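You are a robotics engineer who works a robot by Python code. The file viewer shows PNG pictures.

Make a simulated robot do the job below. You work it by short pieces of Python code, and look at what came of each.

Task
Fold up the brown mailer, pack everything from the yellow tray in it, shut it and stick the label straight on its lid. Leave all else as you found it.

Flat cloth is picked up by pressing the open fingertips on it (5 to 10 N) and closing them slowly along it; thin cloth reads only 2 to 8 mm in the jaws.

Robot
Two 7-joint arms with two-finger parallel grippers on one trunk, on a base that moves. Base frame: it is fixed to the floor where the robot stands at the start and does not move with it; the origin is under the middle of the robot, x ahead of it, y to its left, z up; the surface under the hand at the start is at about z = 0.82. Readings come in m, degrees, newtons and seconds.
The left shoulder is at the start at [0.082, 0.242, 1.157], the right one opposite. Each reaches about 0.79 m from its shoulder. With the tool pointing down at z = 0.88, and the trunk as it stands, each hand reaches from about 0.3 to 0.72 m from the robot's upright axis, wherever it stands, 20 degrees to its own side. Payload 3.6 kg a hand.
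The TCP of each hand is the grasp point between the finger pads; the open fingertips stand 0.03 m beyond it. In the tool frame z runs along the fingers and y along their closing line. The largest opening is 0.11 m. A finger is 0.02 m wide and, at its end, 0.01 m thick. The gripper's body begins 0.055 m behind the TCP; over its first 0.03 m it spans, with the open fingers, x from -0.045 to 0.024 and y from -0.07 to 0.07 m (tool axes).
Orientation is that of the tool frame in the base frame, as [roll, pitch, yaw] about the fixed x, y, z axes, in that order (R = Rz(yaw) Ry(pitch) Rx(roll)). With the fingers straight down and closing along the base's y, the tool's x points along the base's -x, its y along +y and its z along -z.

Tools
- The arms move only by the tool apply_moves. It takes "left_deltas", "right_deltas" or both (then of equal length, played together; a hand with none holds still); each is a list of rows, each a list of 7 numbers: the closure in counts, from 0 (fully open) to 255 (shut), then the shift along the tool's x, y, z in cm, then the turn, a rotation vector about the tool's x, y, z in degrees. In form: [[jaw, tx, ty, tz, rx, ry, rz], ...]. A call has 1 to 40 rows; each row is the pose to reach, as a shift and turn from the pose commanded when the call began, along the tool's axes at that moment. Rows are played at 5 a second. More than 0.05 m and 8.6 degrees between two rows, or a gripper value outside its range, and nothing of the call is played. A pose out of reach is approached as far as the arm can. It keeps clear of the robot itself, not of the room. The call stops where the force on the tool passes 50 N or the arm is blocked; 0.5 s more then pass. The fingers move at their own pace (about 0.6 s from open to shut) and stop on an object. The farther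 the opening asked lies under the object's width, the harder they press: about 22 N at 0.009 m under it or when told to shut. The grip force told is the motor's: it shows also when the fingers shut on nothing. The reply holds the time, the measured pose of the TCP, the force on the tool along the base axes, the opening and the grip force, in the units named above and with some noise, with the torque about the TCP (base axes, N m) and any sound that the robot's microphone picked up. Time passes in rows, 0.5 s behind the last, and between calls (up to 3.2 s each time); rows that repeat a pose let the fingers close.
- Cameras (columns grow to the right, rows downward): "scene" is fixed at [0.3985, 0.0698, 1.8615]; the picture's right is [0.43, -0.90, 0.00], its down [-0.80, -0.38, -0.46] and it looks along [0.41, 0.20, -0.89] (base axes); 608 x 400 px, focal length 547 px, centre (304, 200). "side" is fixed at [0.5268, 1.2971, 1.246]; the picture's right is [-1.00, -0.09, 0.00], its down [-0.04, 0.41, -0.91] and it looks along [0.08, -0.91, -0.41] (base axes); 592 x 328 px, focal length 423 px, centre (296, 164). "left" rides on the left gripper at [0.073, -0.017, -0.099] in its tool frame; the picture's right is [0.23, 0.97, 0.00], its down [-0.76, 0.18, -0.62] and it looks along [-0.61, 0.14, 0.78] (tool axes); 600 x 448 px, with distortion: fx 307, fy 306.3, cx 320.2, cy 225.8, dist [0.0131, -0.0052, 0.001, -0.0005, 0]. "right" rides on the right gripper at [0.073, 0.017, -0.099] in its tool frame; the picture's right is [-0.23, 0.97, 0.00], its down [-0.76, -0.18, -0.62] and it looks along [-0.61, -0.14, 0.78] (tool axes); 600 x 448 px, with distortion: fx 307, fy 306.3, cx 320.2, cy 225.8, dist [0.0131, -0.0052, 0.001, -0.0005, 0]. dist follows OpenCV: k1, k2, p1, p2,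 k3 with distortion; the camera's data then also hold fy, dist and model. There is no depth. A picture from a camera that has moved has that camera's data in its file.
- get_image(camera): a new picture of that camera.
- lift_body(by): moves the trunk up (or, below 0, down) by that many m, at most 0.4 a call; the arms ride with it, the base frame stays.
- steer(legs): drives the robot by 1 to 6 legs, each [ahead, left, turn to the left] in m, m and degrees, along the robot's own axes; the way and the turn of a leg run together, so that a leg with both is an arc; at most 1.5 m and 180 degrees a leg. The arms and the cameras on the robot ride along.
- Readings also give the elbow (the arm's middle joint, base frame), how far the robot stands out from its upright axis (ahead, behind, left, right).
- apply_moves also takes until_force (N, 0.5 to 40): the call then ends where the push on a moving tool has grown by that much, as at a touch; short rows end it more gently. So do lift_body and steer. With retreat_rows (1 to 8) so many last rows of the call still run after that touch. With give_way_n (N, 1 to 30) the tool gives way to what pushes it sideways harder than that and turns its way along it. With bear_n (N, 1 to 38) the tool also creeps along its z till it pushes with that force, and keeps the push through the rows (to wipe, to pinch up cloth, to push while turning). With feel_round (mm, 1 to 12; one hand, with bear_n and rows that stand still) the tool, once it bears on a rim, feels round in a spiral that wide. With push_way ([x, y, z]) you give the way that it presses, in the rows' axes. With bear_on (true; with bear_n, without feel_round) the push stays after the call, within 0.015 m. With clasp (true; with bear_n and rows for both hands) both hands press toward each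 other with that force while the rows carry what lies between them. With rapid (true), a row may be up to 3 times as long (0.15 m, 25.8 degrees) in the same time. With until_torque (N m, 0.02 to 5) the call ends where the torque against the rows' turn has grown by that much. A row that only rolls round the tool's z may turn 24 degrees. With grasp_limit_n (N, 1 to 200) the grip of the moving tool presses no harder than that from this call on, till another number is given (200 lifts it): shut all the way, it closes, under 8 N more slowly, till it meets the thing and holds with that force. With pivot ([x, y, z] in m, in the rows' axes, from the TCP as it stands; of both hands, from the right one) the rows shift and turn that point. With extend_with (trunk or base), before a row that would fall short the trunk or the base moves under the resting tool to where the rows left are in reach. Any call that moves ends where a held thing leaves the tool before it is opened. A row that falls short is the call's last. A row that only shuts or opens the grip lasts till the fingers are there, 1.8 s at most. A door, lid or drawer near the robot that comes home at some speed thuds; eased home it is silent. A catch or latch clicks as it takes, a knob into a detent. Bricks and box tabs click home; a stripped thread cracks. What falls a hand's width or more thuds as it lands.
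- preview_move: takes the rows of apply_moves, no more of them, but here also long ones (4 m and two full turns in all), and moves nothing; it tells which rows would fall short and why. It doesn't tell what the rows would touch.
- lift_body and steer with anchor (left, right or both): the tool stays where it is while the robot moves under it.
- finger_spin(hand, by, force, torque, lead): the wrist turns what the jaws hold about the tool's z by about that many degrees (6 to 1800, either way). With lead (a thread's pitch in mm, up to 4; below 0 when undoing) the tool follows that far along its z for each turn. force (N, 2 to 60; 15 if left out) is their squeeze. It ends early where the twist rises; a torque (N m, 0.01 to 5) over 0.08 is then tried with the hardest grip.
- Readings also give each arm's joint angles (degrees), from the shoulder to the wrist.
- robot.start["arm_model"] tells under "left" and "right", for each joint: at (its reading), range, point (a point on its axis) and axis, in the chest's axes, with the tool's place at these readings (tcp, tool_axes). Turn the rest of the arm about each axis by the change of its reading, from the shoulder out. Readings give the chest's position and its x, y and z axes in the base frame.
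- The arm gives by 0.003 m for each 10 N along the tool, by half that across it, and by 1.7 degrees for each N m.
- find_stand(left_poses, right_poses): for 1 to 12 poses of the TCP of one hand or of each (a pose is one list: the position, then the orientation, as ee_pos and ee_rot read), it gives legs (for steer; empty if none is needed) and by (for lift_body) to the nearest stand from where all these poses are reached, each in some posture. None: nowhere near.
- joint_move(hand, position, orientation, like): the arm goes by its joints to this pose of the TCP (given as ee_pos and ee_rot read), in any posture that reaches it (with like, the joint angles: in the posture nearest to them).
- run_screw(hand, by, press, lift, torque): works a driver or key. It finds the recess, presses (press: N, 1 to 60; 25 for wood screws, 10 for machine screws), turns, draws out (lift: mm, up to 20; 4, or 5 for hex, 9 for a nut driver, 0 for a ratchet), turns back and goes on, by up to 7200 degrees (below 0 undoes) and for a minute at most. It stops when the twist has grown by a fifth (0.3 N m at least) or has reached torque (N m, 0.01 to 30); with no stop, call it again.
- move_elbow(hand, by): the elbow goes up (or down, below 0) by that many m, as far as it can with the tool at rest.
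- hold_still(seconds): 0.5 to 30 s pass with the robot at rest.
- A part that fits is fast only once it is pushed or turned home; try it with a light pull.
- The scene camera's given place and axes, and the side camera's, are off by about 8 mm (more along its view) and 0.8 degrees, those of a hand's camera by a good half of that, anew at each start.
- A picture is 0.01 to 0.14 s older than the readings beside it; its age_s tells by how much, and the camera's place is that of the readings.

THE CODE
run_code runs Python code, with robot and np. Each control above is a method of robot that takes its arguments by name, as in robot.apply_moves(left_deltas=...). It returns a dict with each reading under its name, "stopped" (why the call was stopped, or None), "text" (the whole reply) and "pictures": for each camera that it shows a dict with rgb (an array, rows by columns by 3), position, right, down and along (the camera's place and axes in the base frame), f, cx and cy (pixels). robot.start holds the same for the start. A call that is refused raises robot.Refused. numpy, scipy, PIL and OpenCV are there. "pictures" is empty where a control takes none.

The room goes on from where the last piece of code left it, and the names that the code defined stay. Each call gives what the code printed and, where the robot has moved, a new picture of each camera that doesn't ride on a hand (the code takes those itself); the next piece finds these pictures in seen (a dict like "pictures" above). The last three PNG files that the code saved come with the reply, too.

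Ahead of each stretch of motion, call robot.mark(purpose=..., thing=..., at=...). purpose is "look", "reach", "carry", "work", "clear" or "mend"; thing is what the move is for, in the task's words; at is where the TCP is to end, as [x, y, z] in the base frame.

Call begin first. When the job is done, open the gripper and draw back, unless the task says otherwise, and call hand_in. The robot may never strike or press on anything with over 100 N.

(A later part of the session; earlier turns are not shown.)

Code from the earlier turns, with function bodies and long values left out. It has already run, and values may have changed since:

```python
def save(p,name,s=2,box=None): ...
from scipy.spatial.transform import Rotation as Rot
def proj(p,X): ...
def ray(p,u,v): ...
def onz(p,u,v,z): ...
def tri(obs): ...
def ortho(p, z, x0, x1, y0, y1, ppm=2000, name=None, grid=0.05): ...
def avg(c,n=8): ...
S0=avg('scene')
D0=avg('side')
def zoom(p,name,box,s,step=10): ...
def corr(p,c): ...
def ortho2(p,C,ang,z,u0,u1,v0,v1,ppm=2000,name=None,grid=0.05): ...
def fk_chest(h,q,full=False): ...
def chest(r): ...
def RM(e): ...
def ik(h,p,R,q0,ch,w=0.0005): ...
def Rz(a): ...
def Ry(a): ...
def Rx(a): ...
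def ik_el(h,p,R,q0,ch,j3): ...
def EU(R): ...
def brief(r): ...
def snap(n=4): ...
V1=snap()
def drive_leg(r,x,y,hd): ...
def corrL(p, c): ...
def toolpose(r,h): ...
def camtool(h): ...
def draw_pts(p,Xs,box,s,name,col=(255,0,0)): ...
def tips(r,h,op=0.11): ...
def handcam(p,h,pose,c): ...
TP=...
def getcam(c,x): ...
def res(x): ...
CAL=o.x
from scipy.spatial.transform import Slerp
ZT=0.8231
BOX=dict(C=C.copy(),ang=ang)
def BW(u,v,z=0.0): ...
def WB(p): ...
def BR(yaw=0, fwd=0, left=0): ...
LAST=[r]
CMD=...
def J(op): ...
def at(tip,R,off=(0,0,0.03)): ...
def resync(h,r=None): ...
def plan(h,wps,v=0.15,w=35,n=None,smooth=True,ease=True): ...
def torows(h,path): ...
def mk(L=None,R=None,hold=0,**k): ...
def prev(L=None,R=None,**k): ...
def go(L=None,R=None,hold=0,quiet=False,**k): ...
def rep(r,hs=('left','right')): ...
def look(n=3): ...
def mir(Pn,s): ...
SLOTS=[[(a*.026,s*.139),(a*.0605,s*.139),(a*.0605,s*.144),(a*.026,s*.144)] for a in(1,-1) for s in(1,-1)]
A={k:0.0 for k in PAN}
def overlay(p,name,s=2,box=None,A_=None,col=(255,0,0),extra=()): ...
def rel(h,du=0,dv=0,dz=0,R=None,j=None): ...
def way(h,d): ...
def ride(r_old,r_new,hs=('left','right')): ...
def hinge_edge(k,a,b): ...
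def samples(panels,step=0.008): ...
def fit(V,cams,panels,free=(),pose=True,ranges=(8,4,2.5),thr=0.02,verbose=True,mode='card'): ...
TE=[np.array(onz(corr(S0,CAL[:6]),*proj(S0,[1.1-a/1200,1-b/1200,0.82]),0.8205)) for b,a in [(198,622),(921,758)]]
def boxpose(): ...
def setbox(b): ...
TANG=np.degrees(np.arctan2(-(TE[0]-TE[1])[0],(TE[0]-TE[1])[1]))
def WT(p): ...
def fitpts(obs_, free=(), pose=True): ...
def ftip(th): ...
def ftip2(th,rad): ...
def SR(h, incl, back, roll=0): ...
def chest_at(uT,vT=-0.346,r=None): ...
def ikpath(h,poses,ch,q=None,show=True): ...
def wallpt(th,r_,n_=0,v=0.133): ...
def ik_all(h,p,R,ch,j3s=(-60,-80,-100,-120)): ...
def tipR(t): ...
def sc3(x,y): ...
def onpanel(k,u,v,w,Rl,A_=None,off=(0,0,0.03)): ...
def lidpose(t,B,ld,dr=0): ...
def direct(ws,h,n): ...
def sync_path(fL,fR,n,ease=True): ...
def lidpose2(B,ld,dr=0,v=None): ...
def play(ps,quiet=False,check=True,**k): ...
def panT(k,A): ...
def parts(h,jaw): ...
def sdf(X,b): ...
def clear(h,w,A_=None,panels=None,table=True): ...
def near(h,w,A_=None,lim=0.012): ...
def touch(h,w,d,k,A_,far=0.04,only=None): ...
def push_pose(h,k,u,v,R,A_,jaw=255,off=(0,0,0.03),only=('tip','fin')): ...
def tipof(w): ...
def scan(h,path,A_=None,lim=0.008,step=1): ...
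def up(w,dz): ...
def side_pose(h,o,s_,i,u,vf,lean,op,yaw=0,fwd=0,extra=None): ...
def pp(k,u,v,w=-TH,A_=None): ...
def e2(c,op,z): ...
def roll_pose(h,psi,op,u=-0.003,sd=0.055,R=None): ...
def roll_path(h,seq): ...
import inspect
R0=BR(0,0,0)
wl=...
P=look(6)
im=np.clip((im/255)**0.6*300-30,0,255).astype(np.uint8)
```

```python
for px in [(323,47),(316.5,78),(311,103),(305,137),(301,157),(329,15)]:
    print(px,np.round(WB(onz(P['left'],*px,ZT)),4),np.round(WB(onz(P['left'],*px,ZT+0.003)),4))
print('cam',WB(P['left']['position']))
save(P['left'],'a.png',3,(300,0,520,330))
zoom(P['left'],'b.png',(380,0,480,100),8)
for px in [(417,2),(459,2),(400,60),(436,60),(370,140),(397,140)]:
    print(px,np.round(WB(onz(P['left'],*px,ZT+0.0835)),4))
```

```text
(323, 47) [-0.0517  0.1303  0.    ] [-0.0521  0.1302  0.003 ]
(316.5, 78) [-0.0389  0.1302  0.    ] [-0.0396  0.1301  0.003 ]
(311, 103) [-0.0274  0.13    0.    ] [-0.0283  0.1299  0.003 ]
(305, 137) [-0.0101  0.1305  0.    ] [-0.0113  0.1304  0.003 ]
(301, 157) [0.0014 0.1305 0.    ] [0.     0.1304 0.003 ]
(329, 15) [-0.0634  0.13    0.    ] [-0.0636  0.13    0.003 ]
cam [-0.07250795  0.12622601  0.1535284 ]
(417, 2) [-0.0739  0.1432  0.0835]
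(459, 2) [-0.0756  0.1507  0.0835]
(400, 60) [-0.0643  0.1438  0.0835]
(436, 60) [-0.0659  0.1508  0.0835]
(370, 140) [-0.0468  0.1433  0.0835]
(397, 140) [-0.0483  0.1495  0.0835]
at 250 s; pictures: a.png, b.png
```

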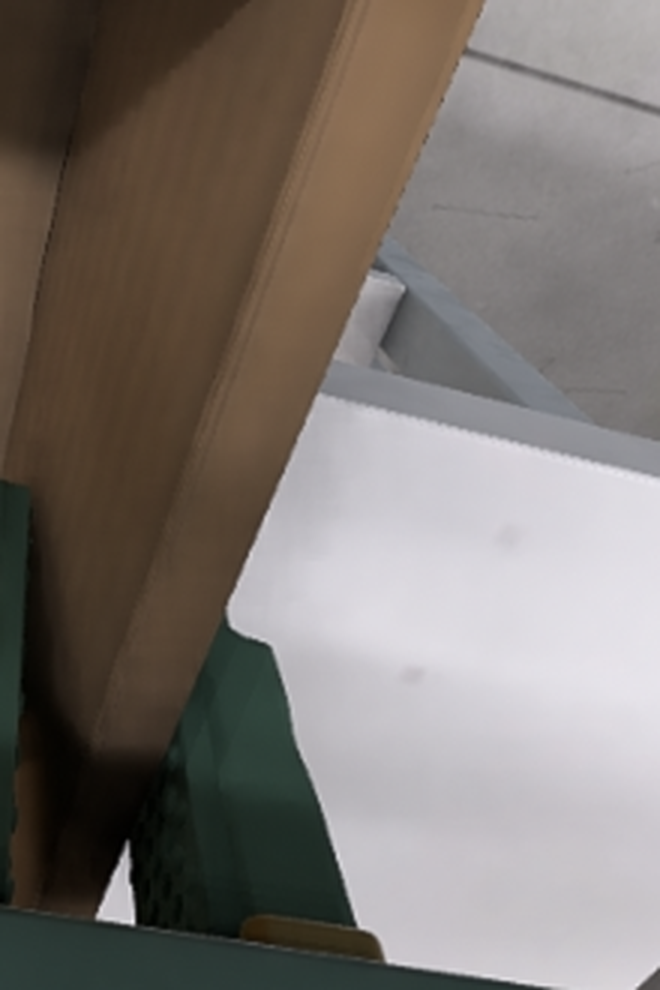

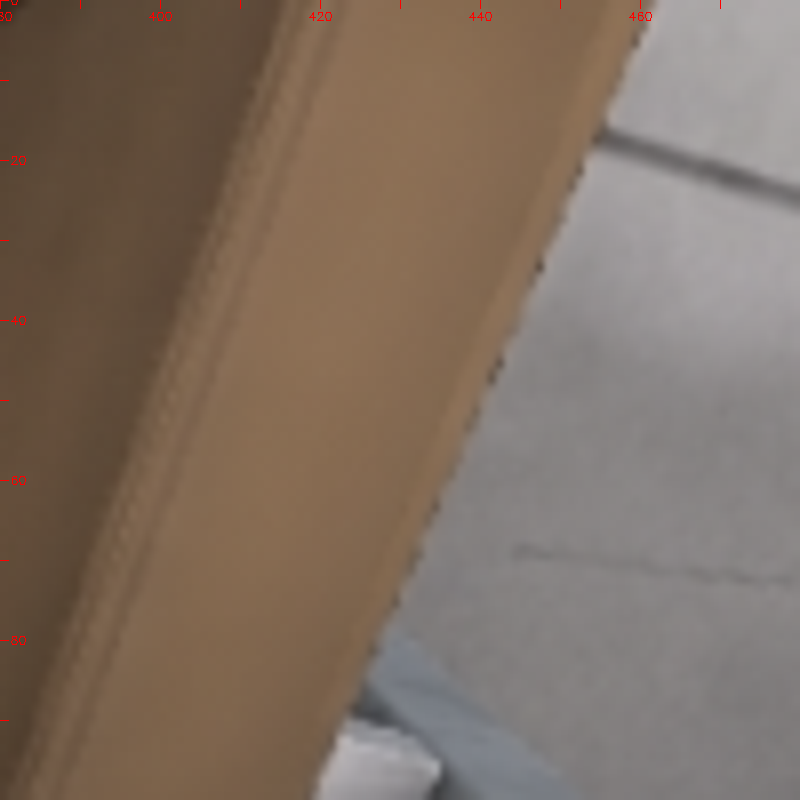

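```python
R1=BR(0,0,-5)
wl=[(at(BW(-0.003,0.1432,0.0325),R1),R1,255)]
print(near('left',wl[0]))
robot.mark(purpose='work',thing='left inner wall of the mailer',at=list(wl[-1][0]))
r=go(L=wl,n=4,hold=2)
P=look(); save(P['left'],'b.png',2)
```

```text
fin-/iL:-9 fin-/sL:-8 tip+/oL:-6 fin+/oL:-3 tip+/eFL:-3 fin-/eFL:-3 fin-/eBL:-2 tip-/eFL:-2 tip+/eBL:-2 fin+/sL:-2 tip-/eBL:-1 fin-/oL:-1 fin+/eFL:-1 fin+/eBL:-1 tip-/iL:0 tip-/oL:1 fin+/iL:5 tip+/iL:10
t 251.2 stopped: None
  left tip(uvz) [-0.0016  0.1452  0.0323] err mm [ 1.4  1.1 -0.2] deg 1.7 F [1.7 3.1 1.2] T [ 0.66  0.18 -0.02] op 0.0118 g 21.5 q [  93.   36.  -96.  101. -124.   94. -144.]
  right tip(uvz) [-0.0034 -0.1502  0.0774] err mm [0.9 0.  3.2] deg 0.5 F [-0.8 -2.2  9.7] T [-0.05  0.02 -0.04] op 0.0695 g 0.2 q [ 104.   37. -101.  105.  119.  -97.    8.]
  > left_mean force: [1.11, 2.02, 0.44]
  > right_mean force: [-0.51, -1.2, 9.56]
  > left joints allow a turn about the tool's z of: [30.0, -340.0]
at 251 s; pictures: scene, side, b.png
```

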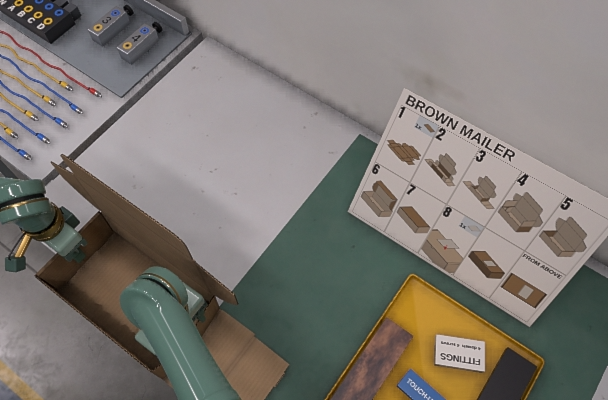

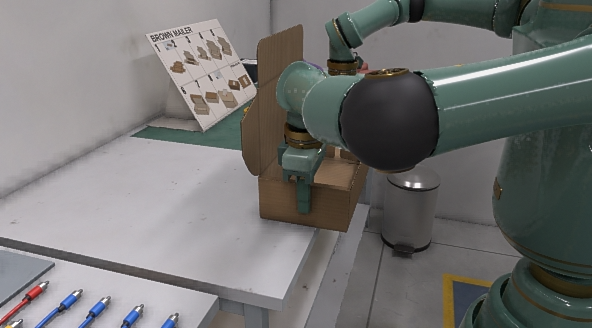

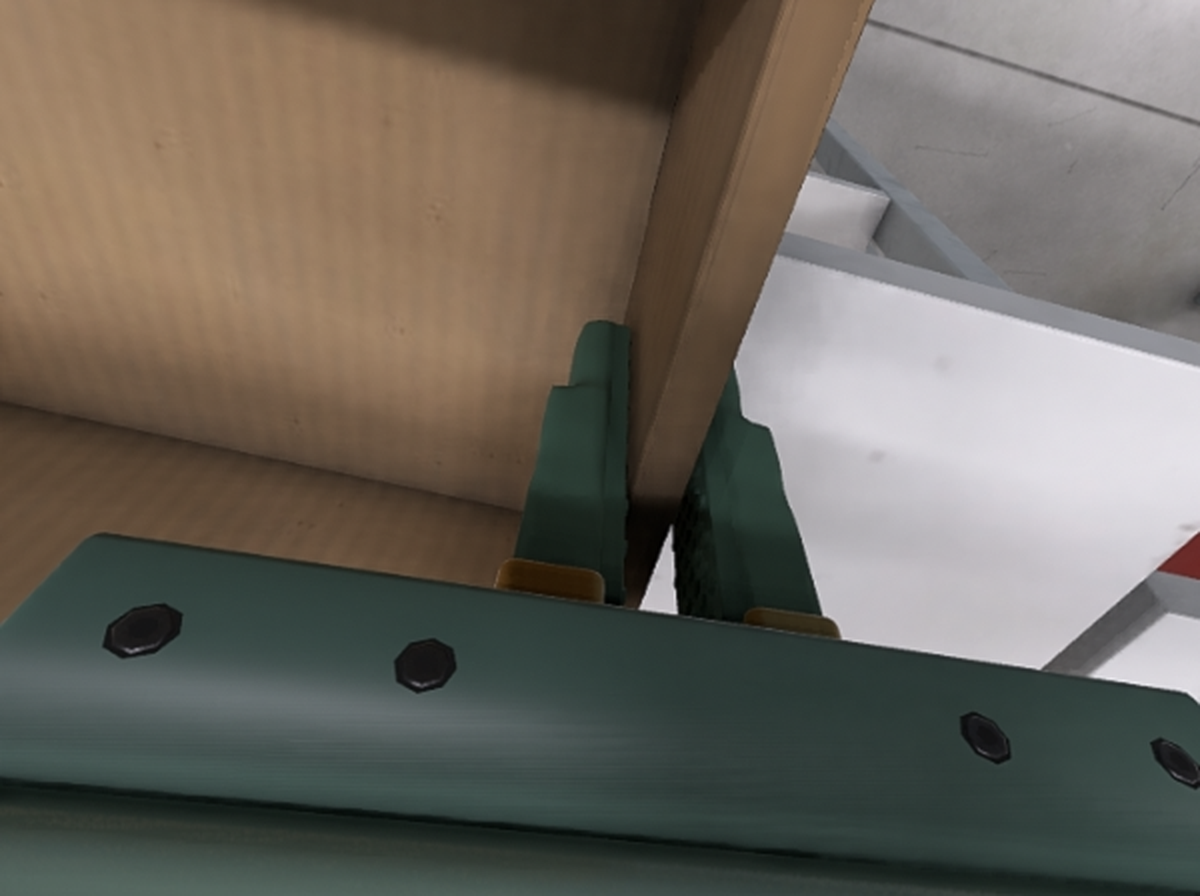

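```python
for px in [(333,62),(328,92),(322,125),(316,155)]:
    print(px,np.round(WB(onz(P['left'],*px,ZT)),4))
R1=BR(0,0,0)
wl=[(at(BW(-0.0025,0.1458,0.0325),R1),R1,255)]
robot.mark(purpose='work',thing='left inner wall of the mailer',at=list(wl[-1][0]))
r=go(L=wl,n=4,hold=2)
P=look(); save(P['left'],'b.png',2); zoom(P['left'],'a.png',(290,0,410,170),6)
```

```text
(333, 62) [-0.0461  0.137   0.    ]
(328, 92) [-0.0331  0.1379  0.    ]
(322, 125) [-0.0169  0.1387  0.    ]
(316, 155) [-0.      0.1393  0.    ]
t 253.1 stopped: None
  left tip(uvz) [-0.0014  0.1467  0.0324] err mm [ 1.   0.9 -0.1] deg 0.6 F [1.3 2.4 0.6] T [ 0.04 -0.12 -0.04] op 0.009 g 21.6 q [  94.   34.  -98.  100. -126.   96. -143.]
  right tip(uvz) [-0.0034 -0.1502  0.0774] err mm [0.9 0.  3.2] deg 0.5 F [-0.3 -1.2 10.9] T [-0.03  0.01  0.11] op 0.0695 g 0.0 q [ 104.   37. -101.  105.  119.  -96.    8.]
  > left_mean force: [0.09, 0.38, 0.17]
  > right_mean force: [-0.7, -0.84, 9.49]
  > left joints allow a turn about the tool's z of: [30.0, -340.0]
at 253 s; pictures: scene, side, b.png, a.png
```

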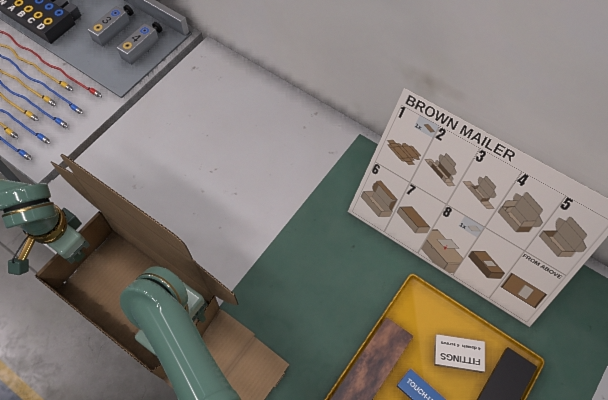

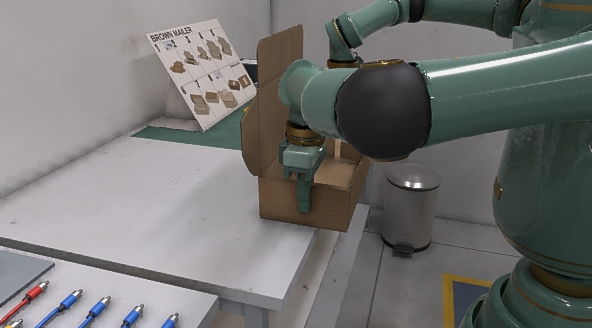

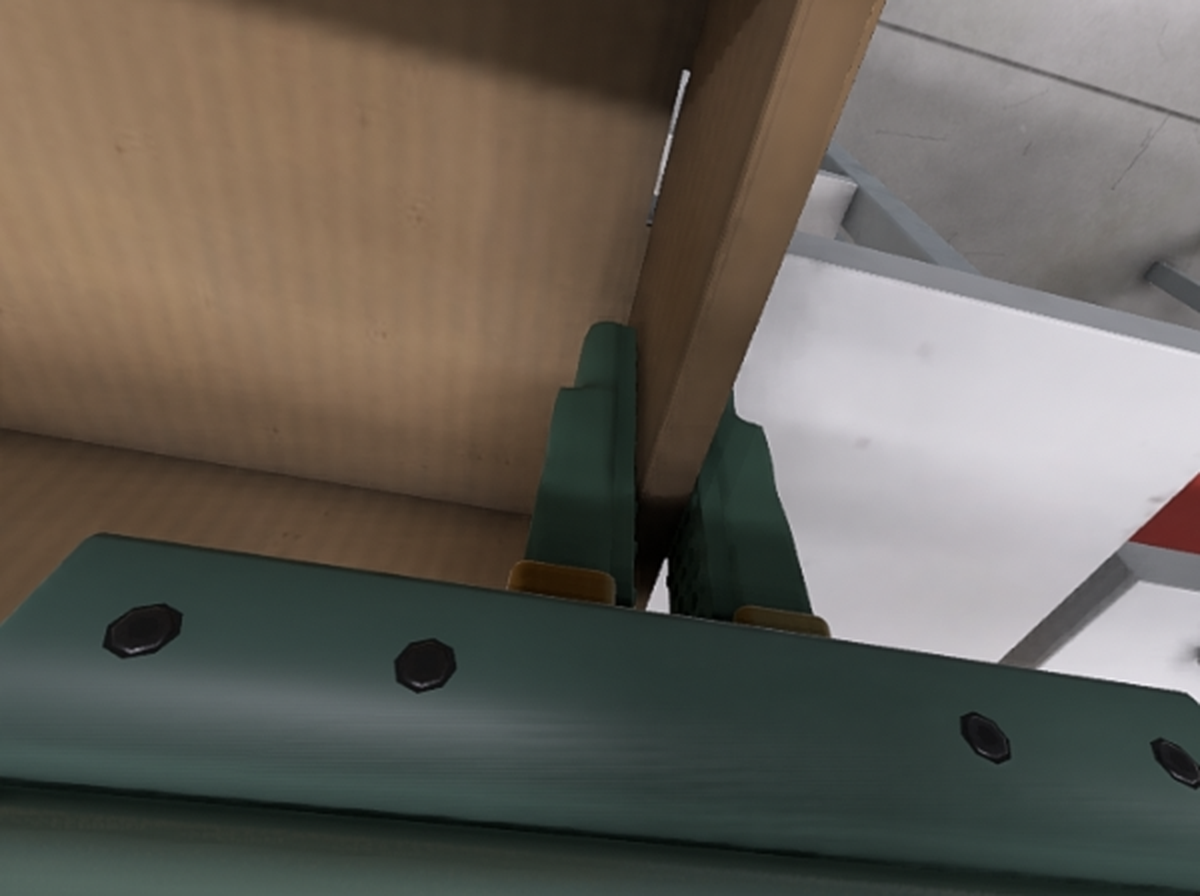

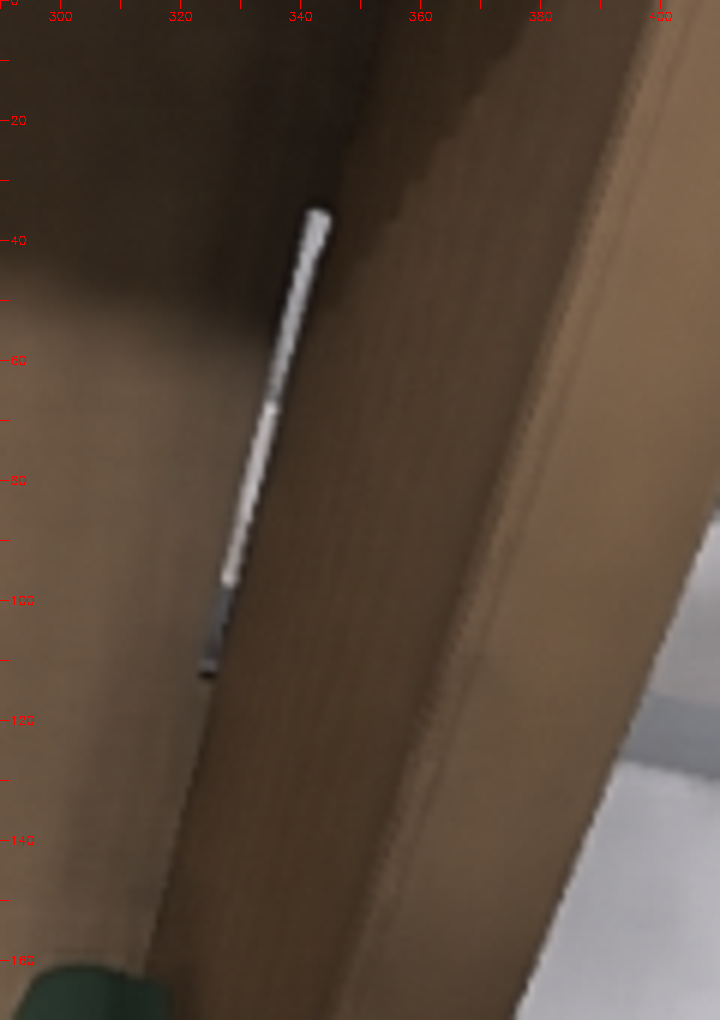

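```python
R1=BR(0,0,0); j=J(0.0055)
p0=CMD['left'][0].copy()
ps={'left':[(p0,R1,j)]+[(p0-[0,0,0.003*i],R1,j) for i in range(1,6)]}
robot.mark(purpose='work',thing='left inner wall of the mailer',at=list(ps['left'][-1][0]))
r=play(ps,until_force=30)
P=look(); save(P['left'],'b.png',2); zoom(P['left'],'a.png',(290,0,410,170),6)
```

```text
t 254.8 stopped: None
  left tip(uvz) [-0.002   0.1448  0.0222] err mm [ 0.4 -1.   4.7] deg 0.5 F [-1.2  1.9 13.9] T [ 0.07 -0.08 -0.06] op 0.0093 g 10.2 q [  93.   33.  -98.  100. -126.   95. -143.]
  right tip(uvz) [-0.0036 -0.1503  0.0774] err mm [ 0.7 -0.1  3.2] deg 0.5 F [ 1.3 -0.4  9.8] T [-0.02  0.14  0.01] op 0.0695 g 0.1 q [ 104.   37. -101.  105.  119.  -97.    8.]
  > left joints allow a turn about the tool's z of: [30.0, -340.0]
  > heard: click, click
at 255 s; pictures: scene, side, b.png, a.png
```

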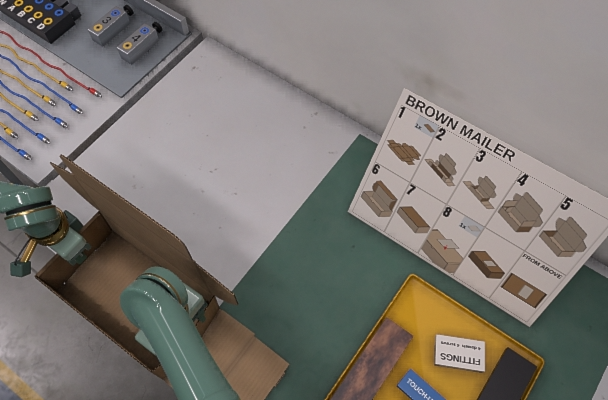

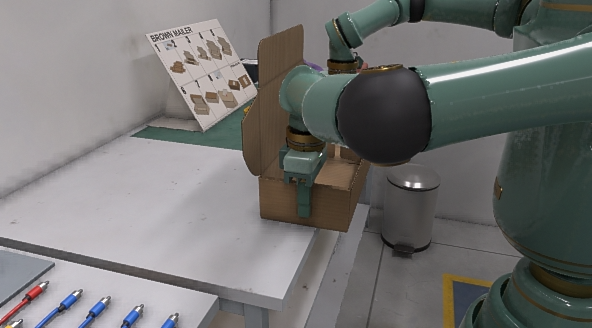

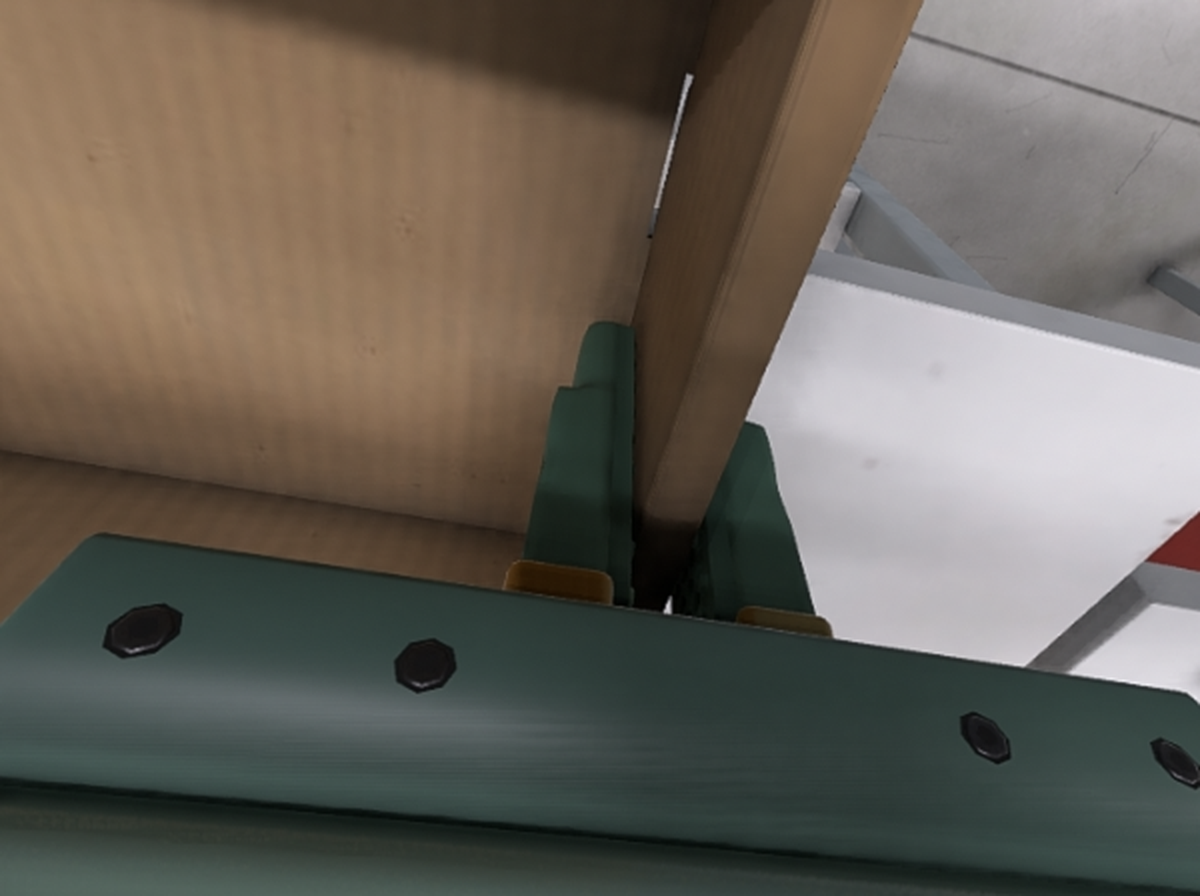

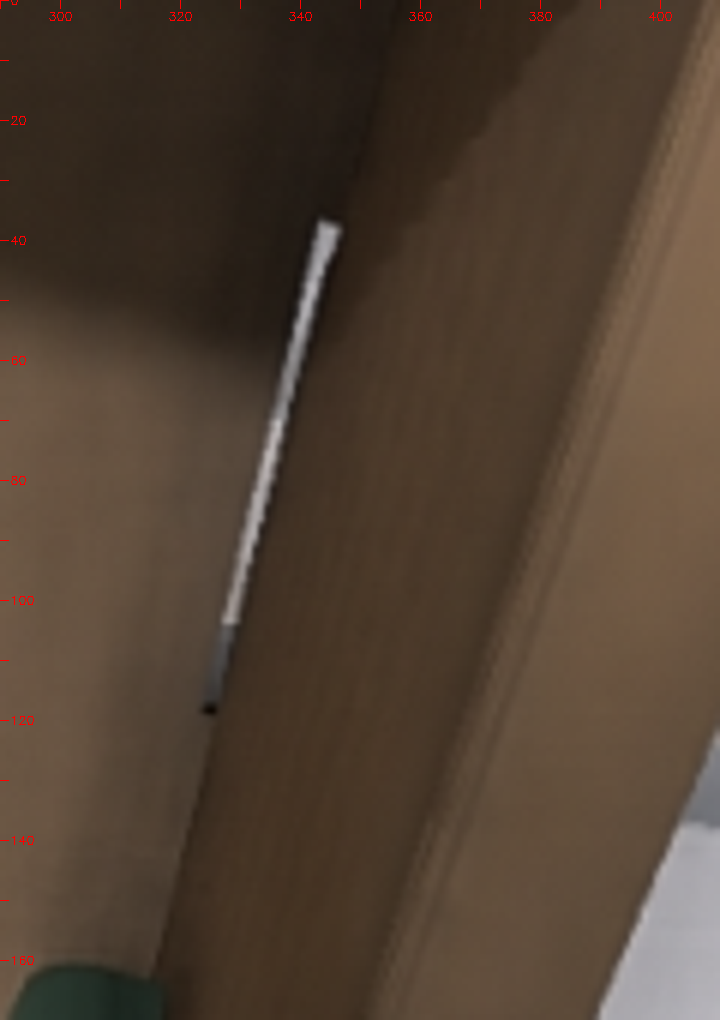

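```python
A.update(oL=90,sL=90,iL=90)
print(WB(LAST[0]['chest position']), TE, TANG)
```

```text
[-0.43042125 -0.00299367  0.3366    ] [array([0.58640923, 0.83580228, 0.8205    ]), array([0.46264126, 0.22947451, 0.8205    ])] -11.537125392582055
at 255 s; pictures: none, as the robot has not moved
```

```python
ch=chest(LAST[0])
fit(P,['scene','side'],['F','B','lid','tuck','dL','dR','oR','sR','iR','oL'],free=('F','B'),pose=True)
overlay(P['scene'],'a.png',3,(0,130,360,400))
print('table edge u at v=-0.32:',[np.round(WT(BW(u,-0.319))[0],4) for u in (-0.0758,-0.058,-0.03)])
S1=[(0,0,0,-.058,.317,42,0,45),(15,2,2,-.058,.310,42,0,45),(30,4,4,-.056,.303,41,0,42),(45,6,6,-.045,.298,38,0,36),(60,7,7,-.03,.295,33,0,26),(75,8,8,-.015,.295,26,.02,14),(90,9,9,-.005,.295,18,.04,5)]
S2=[(90,20,20,-.005,.295,11,.055,0),(90,32,32,-.005,.295,5,.068,0),(90,45,45,-.005,.295,0,.068,0)]
for k in (1,0,-1):
    print('yaw factor',k)
    ws=[side_pose('right',*s[:7],yaw=k*s[7]) for s in S1+S2]
    mid=[(CMD['right'][0]*(1-t)+ws[0][0][0]*t+[0,0,0.05*np.sin(np.pi*t)],Slerp([0,1],Rot.from_matrix([CMD['right'][1],ws[0][0][1]]))(t).as_matrix()) for t in (0.25,0.5,0.75)]
    ikpath('right',mid+[w for w,_ in ws],ch)
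    for w,A_ in ws: print('   ',tipof(w),near('right',w,A_))
```

```text
fit [0.5459 0.4981] -11.28 {'F': np.float64(89.2), 'B': np.float64(89.9)} n 267 inl 181
table edge u at v=-0.32: [np.float64(-0.0465), np.float64(-0.0287), np.float64(-0.0007)]
yaw factor 1
[102.  50. -98. 108. 124. -90.   5.] 0.0 el [-0.18 -0.46  0.34]
[ 97.  62. -96. 108. 128. -83.  -1.] 0.0 el [-0.23 -0.5   0.32]
[ 88.  71. -96. 104. 134. -72. -14.] 0.0 el [-0.27 -0.53  0.3 ]
[ 75.  74. -96.  92. 148. -63. -33.] 0.0 el [-0.3  -0.54  0.28]
[ 81.  78. -94.  99. 147. -68. -24.] 0.0 el [-0.31 -0.54  0.3 ]
[ 87.  78. -93. 105. 144. -71. -10.] 0.0 el [-0.31 -0.54  0.31]
[ 93.  75. -93. 109. 140. -73.  10.] 0.0 el [-0.29 -0.54  0.32]
[100.  68. -95. 110. 135. -75.  33.] 0.0 el [-0.25 -0.52  0.33]
[107.  59. -99. 109. 132. -78.  55.] 0.0 el [-0.21 -0.49  0.35]
[ 112.   49. -104.  107.  130.  -81.   74.] 0.0 el [-0.18 -0.46  0.38]
[ 115.   42. -108.  107.  128.  -83.   86.] 0.0 el [-0.16 -0.43  0.39]
[ 116.   36. -111.  105.  126.  -85.   91.] 0.0 el [-0.14 -0.4   0.4 ]
[ 114.   30. -113.  103.  124.  -86.   95.] 0.0 el [-0.13 -0.37  0.39]
    [-0.054 -0.32  -0.024] tip+/iR:0 body/table:3 fin-/table:6 tip-/iR:8 tip-/table:11
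    [-0.054 -0.312  0.025] tip+/iR:0 tip-/iR:7 fin+/iR:12
    [-0.053 -0.289  0.07 ] tip+/iR:0 tip-/iR:8 fin+/iR:10
    [-0.042 -0.256  0.105] tip+/iR:0 tip-/iR:8 fin+/iR:9
    [-0.028 -0.221  0.127] tip+/iR:0 tip-/iR:8 fin+/iR:9
    [-0.011 -0.191  0.136] tip+/iR:0 fin+/iR:12
    [-0.003 -0.159  0.137] tip+/iR:0
    [-0.005 -0.145  0.129] tip+/iR:0
    [-0.005 -0.134  0.112] tip+/iR:0
    [-0.005 -0.126  0.088] tip+/iR:-0 tip-/oR:12 tip-/sR:12
yaw factor 0
[ 104.   48. -101.  105.  129.  -92.   15.] 0.0 el [-0.17 -0.46  0.34]
[ 101.   60. -101.  105.  135.  -85.   19.] 0.0 el [-0.22 -0.5   0.33]
[  94.   70. -103.  102.  139.  -75.   18.] 0.0 el [-0.27 -0.53  0.31]
[  83.   75. -104.   94.  150.  -62.   11.] 0.0 el [-0.3  -0.54  0.29]
[  89.   78. -103.  100.  148.  -66.   20.] 0.0 el [-0.31 -0.54  0.31]
[  94.   79. -101.  106.  145.  -69.   32.] 0.0 el [-0.31 -0.55  0.32]
[ 100.   75. -100.  110.  140.  -71.   45.] 0.0 el [-0.29 -0.54  0.33]
[ 105.   67. -101.  111.  136.  -73.   58.] 0.0 el [-0.25 -0.52  0.34]
[ 110.   59. -103.  110.  132.  -76.   69.] 0.0 el [-0.21 -0.49  0.36]
[ 114.   49. -105.  108.  130.  -80.   79.] 0.0 el [-0.18 -0.46  0.38]
[ 116.   42. -108.  107.  128.  -83.   86.] 0.0 el [-0.16 -0.43  0.39]
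[ 116.   36. -111.  105.  126.  -84.   91.] 0.0 el [-0.14 -0.4   0.4 ]
[ 115.   30. -114.  103.  124.  -85.   95.] 0.0 el [-0.13 -0.37  0.39]
    [-0.058 -0.321 -0.017] tip+/iR:0 tip-/iR:11 body/table:11
    [-0.058 -0.311  0.03 ] tip+/iR:0 tip-/iR:11
    [-0.056 -0.287  0.073] tip+/iR:0 tip-/iR:11 fin+/iR:11
    [-0.045 -0.254  0.106] tip+/iR:0 fin+/iR:8 tip-/iR:11
    [-0.03  -0.218  0.127] tip+/iR:0 fin+/iR:8 tip-/iR:9
    [-0.015 -0.189  0.136] tip+/iR:0 fin+/iR:11
    [-0.005 -0.159  0.137] tip+/iR:0
    [-0.005 -0.145  0.129] tip+/iR:0
    [-0.005 -0.134  0.112] tip+/iR:0
    [-0.005 -0.126  0.088] tip+/iR:-0 tip-/oR:12 tip-/sR:12
yaw factor -1
[ 106.   46. -104.  102.  133.  -94.   24.] 0.0 el [-0.16 -0.45  0.35]
[ 105.   57. -107.  101.  142.  -88.   38.] 0.0 el [-0.21 -0.49  0.34]
[  99.   67. -111.   99.  146.  -75.   48.] 0.0 el [-0.25 -0.52  0.32]
[  90.   74. -114.   94.  152.  -59.   52.] 0.0 el [-0.29 -0.54  0.3 ]
[  96.   78. -113.  100.  149.  -64.   62.] 0.0 el [-0.31 -0.54  0.32]
[ 102.   79. -111.  107.  146.  -67.   71.] 0.0 el [-0.31 -0.55  0.33]
[ 107.   75. -109.  111.  142.  -69.   78.] 0.0 el [-0.29 -0.54  0.34]
[ 111.   68. -108.  112.  137.  -70.   81.] 0.0 el [-0.25 -0.52  0.35]
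[ 114.   59. -107.  111.  133.  -74.   81.] 0.0 el [-0.22 -0.49  0.37]
[ 116.   48. -108.  108.  130.  -78.   83.] 0.0 el [-0.18 -0.46  0.39]
[ 117.   42. -110.  107.  128.  -81.   85.] 0.0 el [-0.16 -0.43  0.4 ]
[ 117.   35. -113.  105.  127.  -83.   90.] 0.0 el [-0.14 -0.4   0.4 ]
[ 116.   30. -115.  103.  124.  -84.   94.] 0.0 el [-0.13 -0.37  0.4 ]
    [-0.062 -0.32  -0.024] tip+/iR:0 tip-/iR:7
    [-0.062 -0.312  0.026] tip+/iR:0 tip-/iR:7 fin+/iR:12
    [-0.059 -0.289  0.07 ] tip+/iR:0 tip-/iR:8 fin+/iR:10
    [-0.048 -0.256  0.105] tip+/iR:0 tip-/iR:8 fin+/iR:9
    [-0.032 -0.221  0.127] tip+/iR:0 fin+/iR:9 tip-/iR:9
    [-0.019 -0.191  0.136] tip+/iR:0 fin+/iR:12
    [-0.007 -0.159  0.137] tip+/iR:0
    [-0.005 -0.145  0.129] tip+/iR:0
    [-0.005 -0.134  0.112] tip+/iR:0
    [-0.005 -0.126  0.088] tip+/iR:-0 tip-/oR:12 tip-/sR:12
at 255 s; pictures: a.png
```

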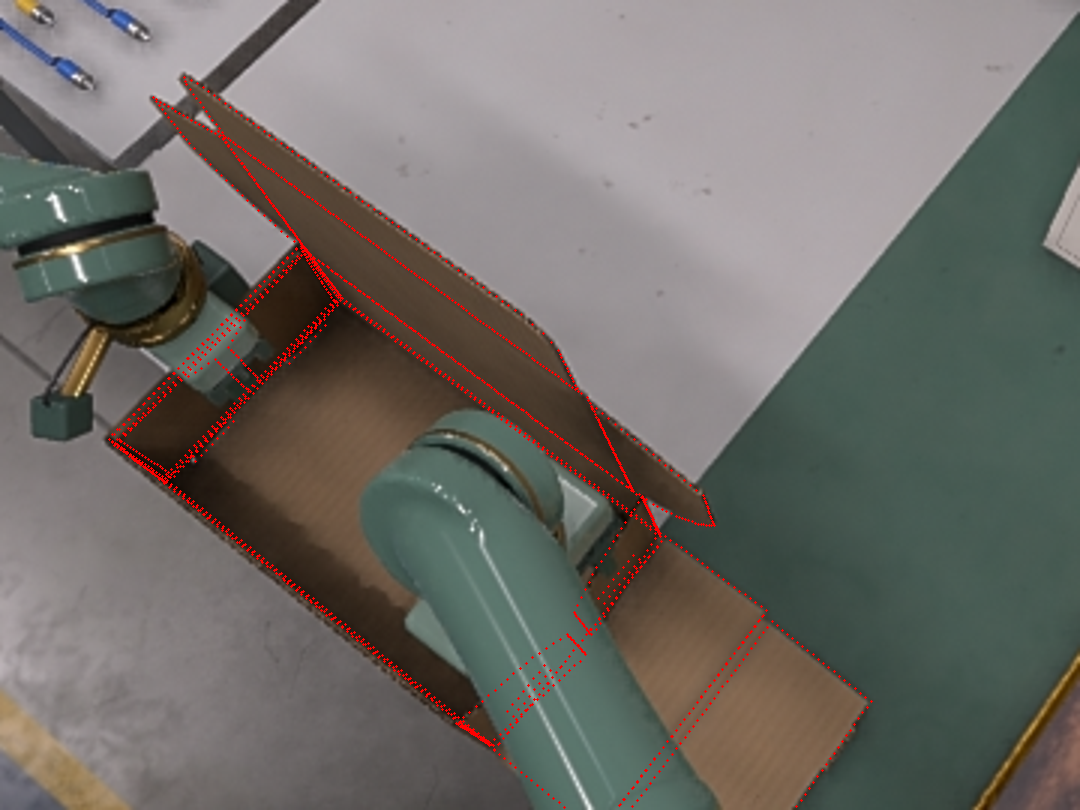

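```python
print(V1.keys(), list(TP.keys())[:20], type(S0), type(D0))
T1={h:handcam(V1[h],h,TP[('1',h)],CAL[12:18] if h=='left' else CAL[18:24]) for h in ('left','right')}
save(T1['left'],'a.png',2); save(T1['right'],'b.png',2); save(P['scene'],'c.png',4,(300,250,608,400))
```

```text
dict_keys(['scene', 'side', 'left', 'right']) [('2', 'left'), ('2', 'right'), ('1', 'left'), ('1', 'right'), ('0', 'left'), ('0', 'right')] <class 'dict'> <class 'dict'>
at 255 s; pictures: a.png, b.png, c.png
```

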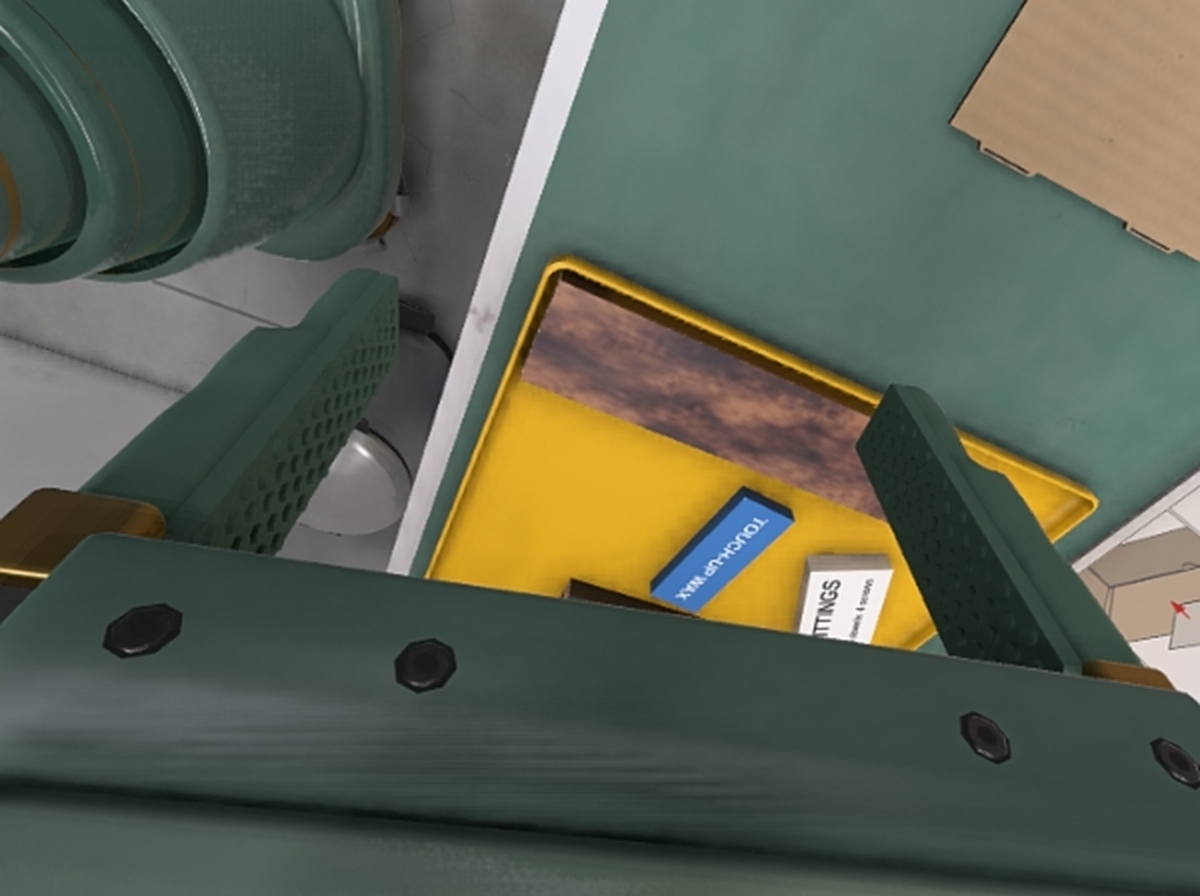

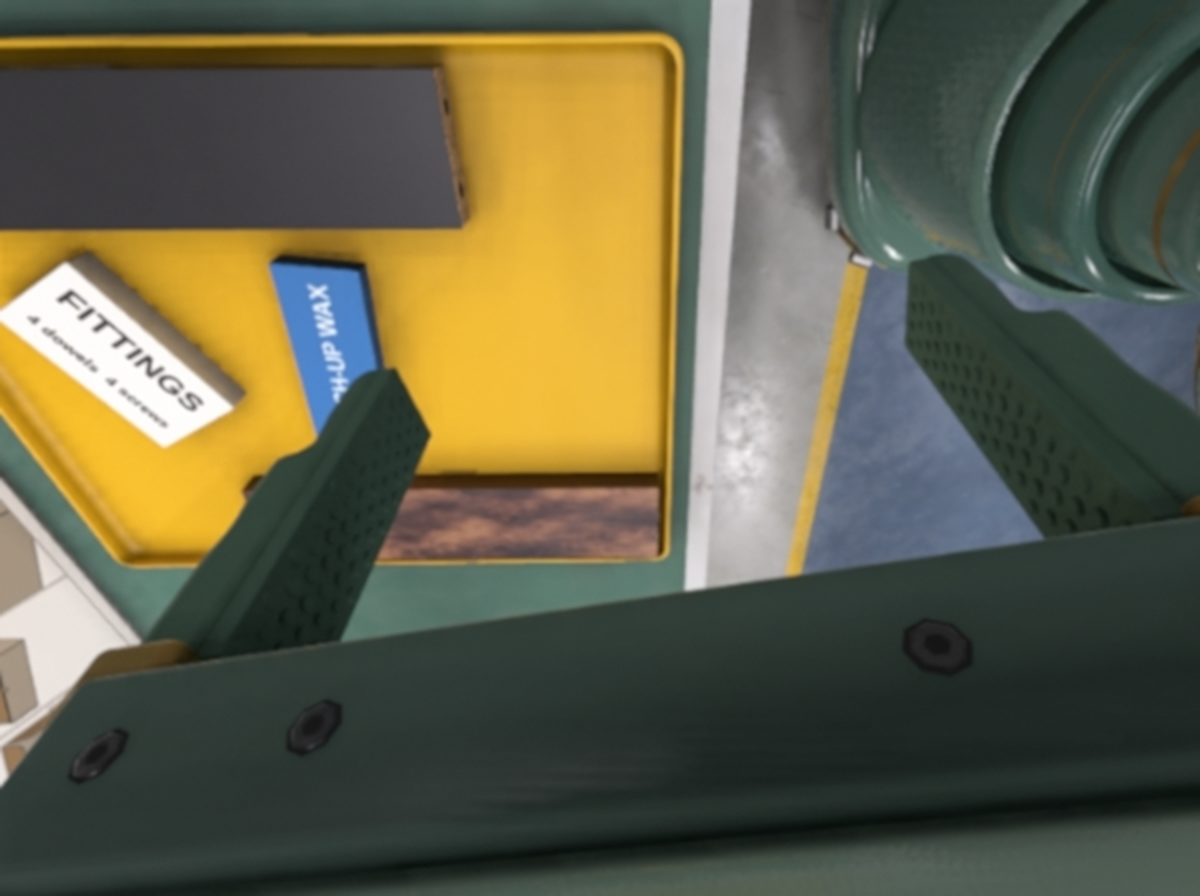

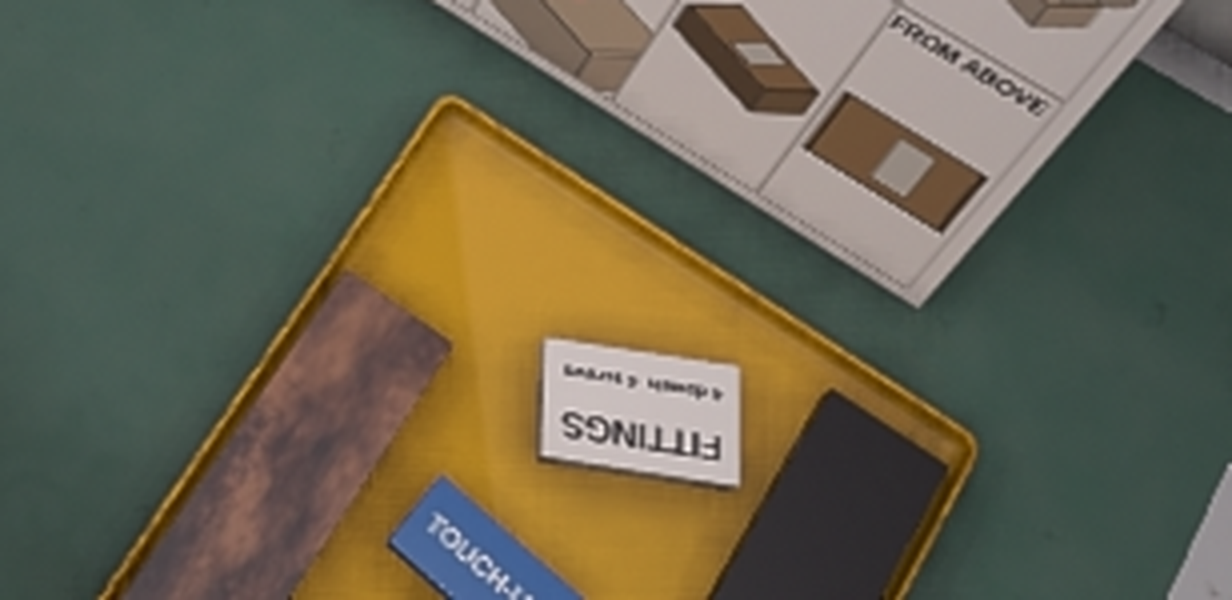

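```python
Lc,Rc,Sc=T1['left'],T1['right'],P['scene']
l=lambda a,b:(Lc,a/2,b/2); r_=lambda a,b:(Rc,a/2,b/2); s_=lambda a,b:(Sc,300+a/4,250+b/4)
pts={'tray FL':[l(553,253),r_(671,563)],'tray BL':[l(1102,498),r_(120,567),s_(445,90)],
'wood FR':[l(521,379),r_(659,487)],'wood BR':[r_(250,497),s_(451,346)],
'wax BL':[l(794,520),s_(443,476)],'wax FL':[l(747,497),s_(390,540)],'wax FR':[l(651,594),r_(360,267)],
'fit 1':[l(808,571),r_(236,407),s_(540,456)],'fit 2':[l(893,570),r_(167,447),s_(545,338)],'fit 3':[r_(66,261),s_(739,487)],'fit 4':[r_(-4,316),s_(741,366)],
'blk FL':[l(569,595),r_(462,227)]}
X={}
for k,o in pts.items():
    X[k],e=tri(o); print(k,np.round(X[k],4),'T',np.round(WT(X[k]),4),'box',np.round(WB(X[k]),3),e)
```

```text
tray FL [0.4645 0.1019 0.8369] T [ 0.0273 -0.7434  0.0164] box [-0.002 -0.404  0.014] [array([-1.2, -0.5]), array([-0.9,  0.1])]
tray BL [0.8174 0.0243 0.8333] T [ 0.3887 -0.7489  0.0128] box [ 0.359 -0.412  0.01 ] [array([1., 1.]), array([ 1.8, -0.7]), array([ 0.1, -0.2])]
wood FR [0.4582 0.0326 0.8383] T [ 0.035  -0.8126  0.0178] box [ 0.005 -0.474  0.015] [array([-0.8, -0.3]), array([-0.7,  0.1])]
wood BR [ 0.6934 -0.0183  0.8419] T [ 0.2756 -0.8155  0.0214] box [ 0.246 -0.478  0.019] [array([-1.7, -0.3]), array([-0.9,  0.4])]
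wax BL [ 0.6395 -0.0366  0.8323] T [ 0.2265 -0.8441  0.0118] box [ 0.196 -0.506  0.009] [array([-0., -0.]), array([-0., -0.])]
wax FL [ 0.6029 -0.0237  0.8334] T [ 0.1881 -0.8389  0.0129] box [ 0.158 -0.501  0.01 ] [array([-0.3, -0. ]), array([ 0. , -0.2])]
wax FR [ 0.5671 -0.1277  0.8323] T [ 0.1738 -0.9479  0.0118] box [ 0.143 -0.61   0.009] [array([-0.7, -0.5]), array([-1.4,  0.3])]
fit 1 [ 0.6641 -0.0739  0.8381] T [ 0.2581 -0.8758  0.0176] box [ 0.228 -0.538  0.015] [array([ 0.5, -0. ]), array([-0.2, -0. ]), array([-0. ,  0.4])]
fit 2 [ 0.7172 -0.0589  0.8388] T [ 0.3071 -0.8505  0.0183] box [ 0.277 -0.513  0.016] [array([-0.2, -0.3]), array([-0.7,  0.2]), array([-0. ,  0.1])]
fit 3 [ 0.6892 -0.1608  0.8375] T [ 0.3    -0.9559  0.017 ] box [ 0.269 -0.618  0.014] [array([-0.3, -0.1]), array([-0.1,  0. ])]
fit 4 [ 0.7427 -0.1459  0.8374] T [ 0.3495 -0.9306  0.0169] box [ 0.319 -0.593  0.014] [array([-1.4, -0.6]), array([-0.6,  0.1])]
blk FL [ 0.511  -0.136   0.8376] T [ 0.1205 -0.9672  0.0171] box [ 0.09  -0.629  0.015] [array([-0.2, -0.1]), array([-0.3,  0.1])]
at 255 s; pictures: none, as the robot has not moved
```

```python
S1r=[side_pose('right',*s[:7],yaw=0) for s in S1]; S2r=[side_pose('right',*s[:7],yaw=0) for s in S2]
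w0=S1r[0][0]; Rw=w0[1]; Rb=Rz(BOX['ang'])
pre=(w0[0]+Rb@[0,-0.007,-0.006],Rw,255); pre2=(pre[0]-Rw@[0,0,0.045],Rw,255)
Rm=BR(55,0,16)
wr=[rel('right',0,-0.004,0.022),(at(BW(-0.025,-0.235,0.10),Rm),Rm,J(0.04)),pre2]
ps=mk(R=wr); scan('right',ps['right'],lim=0.012); print(len(ps['right']),tipof(pre2),tipof(pre)); 
ps['left']=[(CMD['left'][0],CMD['left'][1],255)]*len(ps['right'])
robot.mark(purpose='reach',thing='right side wall of the mailer',at=list(pre[0]))
r=play(ps)
P=look(); fit(P,['scene','side','right'],['F','B','lid','tuck','dL','dR','oR','sR','iR','oL'],free=('F','B'),pose=True)
overlay(P['scene'],'a.png',3,(0,130,360,400)); overlay(P['right'],'b.png',2)
```

```text
18 [-0.058 -0.358  0.01 ] [-0.058 -0.328 -0.023]
t 258.9 stopped: None
  left tip(uvz) [-0.0054  0.1451  0.0219] err mm [-0.3 -0.6  4.4] deg 0.5 F [-1.1  1.2 12.1] T [ 0.09 -0.11  0.06] op 0.0092 g 22.2 q [  93.   33.  -98.  100. -126.   95. -143.]
  right tip(uvz) [-0.0568 -0.36    0.0103] err mm [ 1.1 -2.1  0.4] deg 0.4 F [-0.   0.7 -0.9] T [ 0.01 -0.01  0.  ] op 0.0 g 16.9 q [  85.   79. -102.   91.  153.  -71.   12.]
  > left joints allow a turn about the tool's z of: [30.0, -340.0]
  > right joints allow a turn about the tool's z of: [170.0, -190.0]
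fit [0.5452 0.4977] -11.38 {'F': np.float64(89.3), 'B': np.float64(89.7)} n 314 inl 199
at 259 s; pictures: scene, side, a.png, b.png
```

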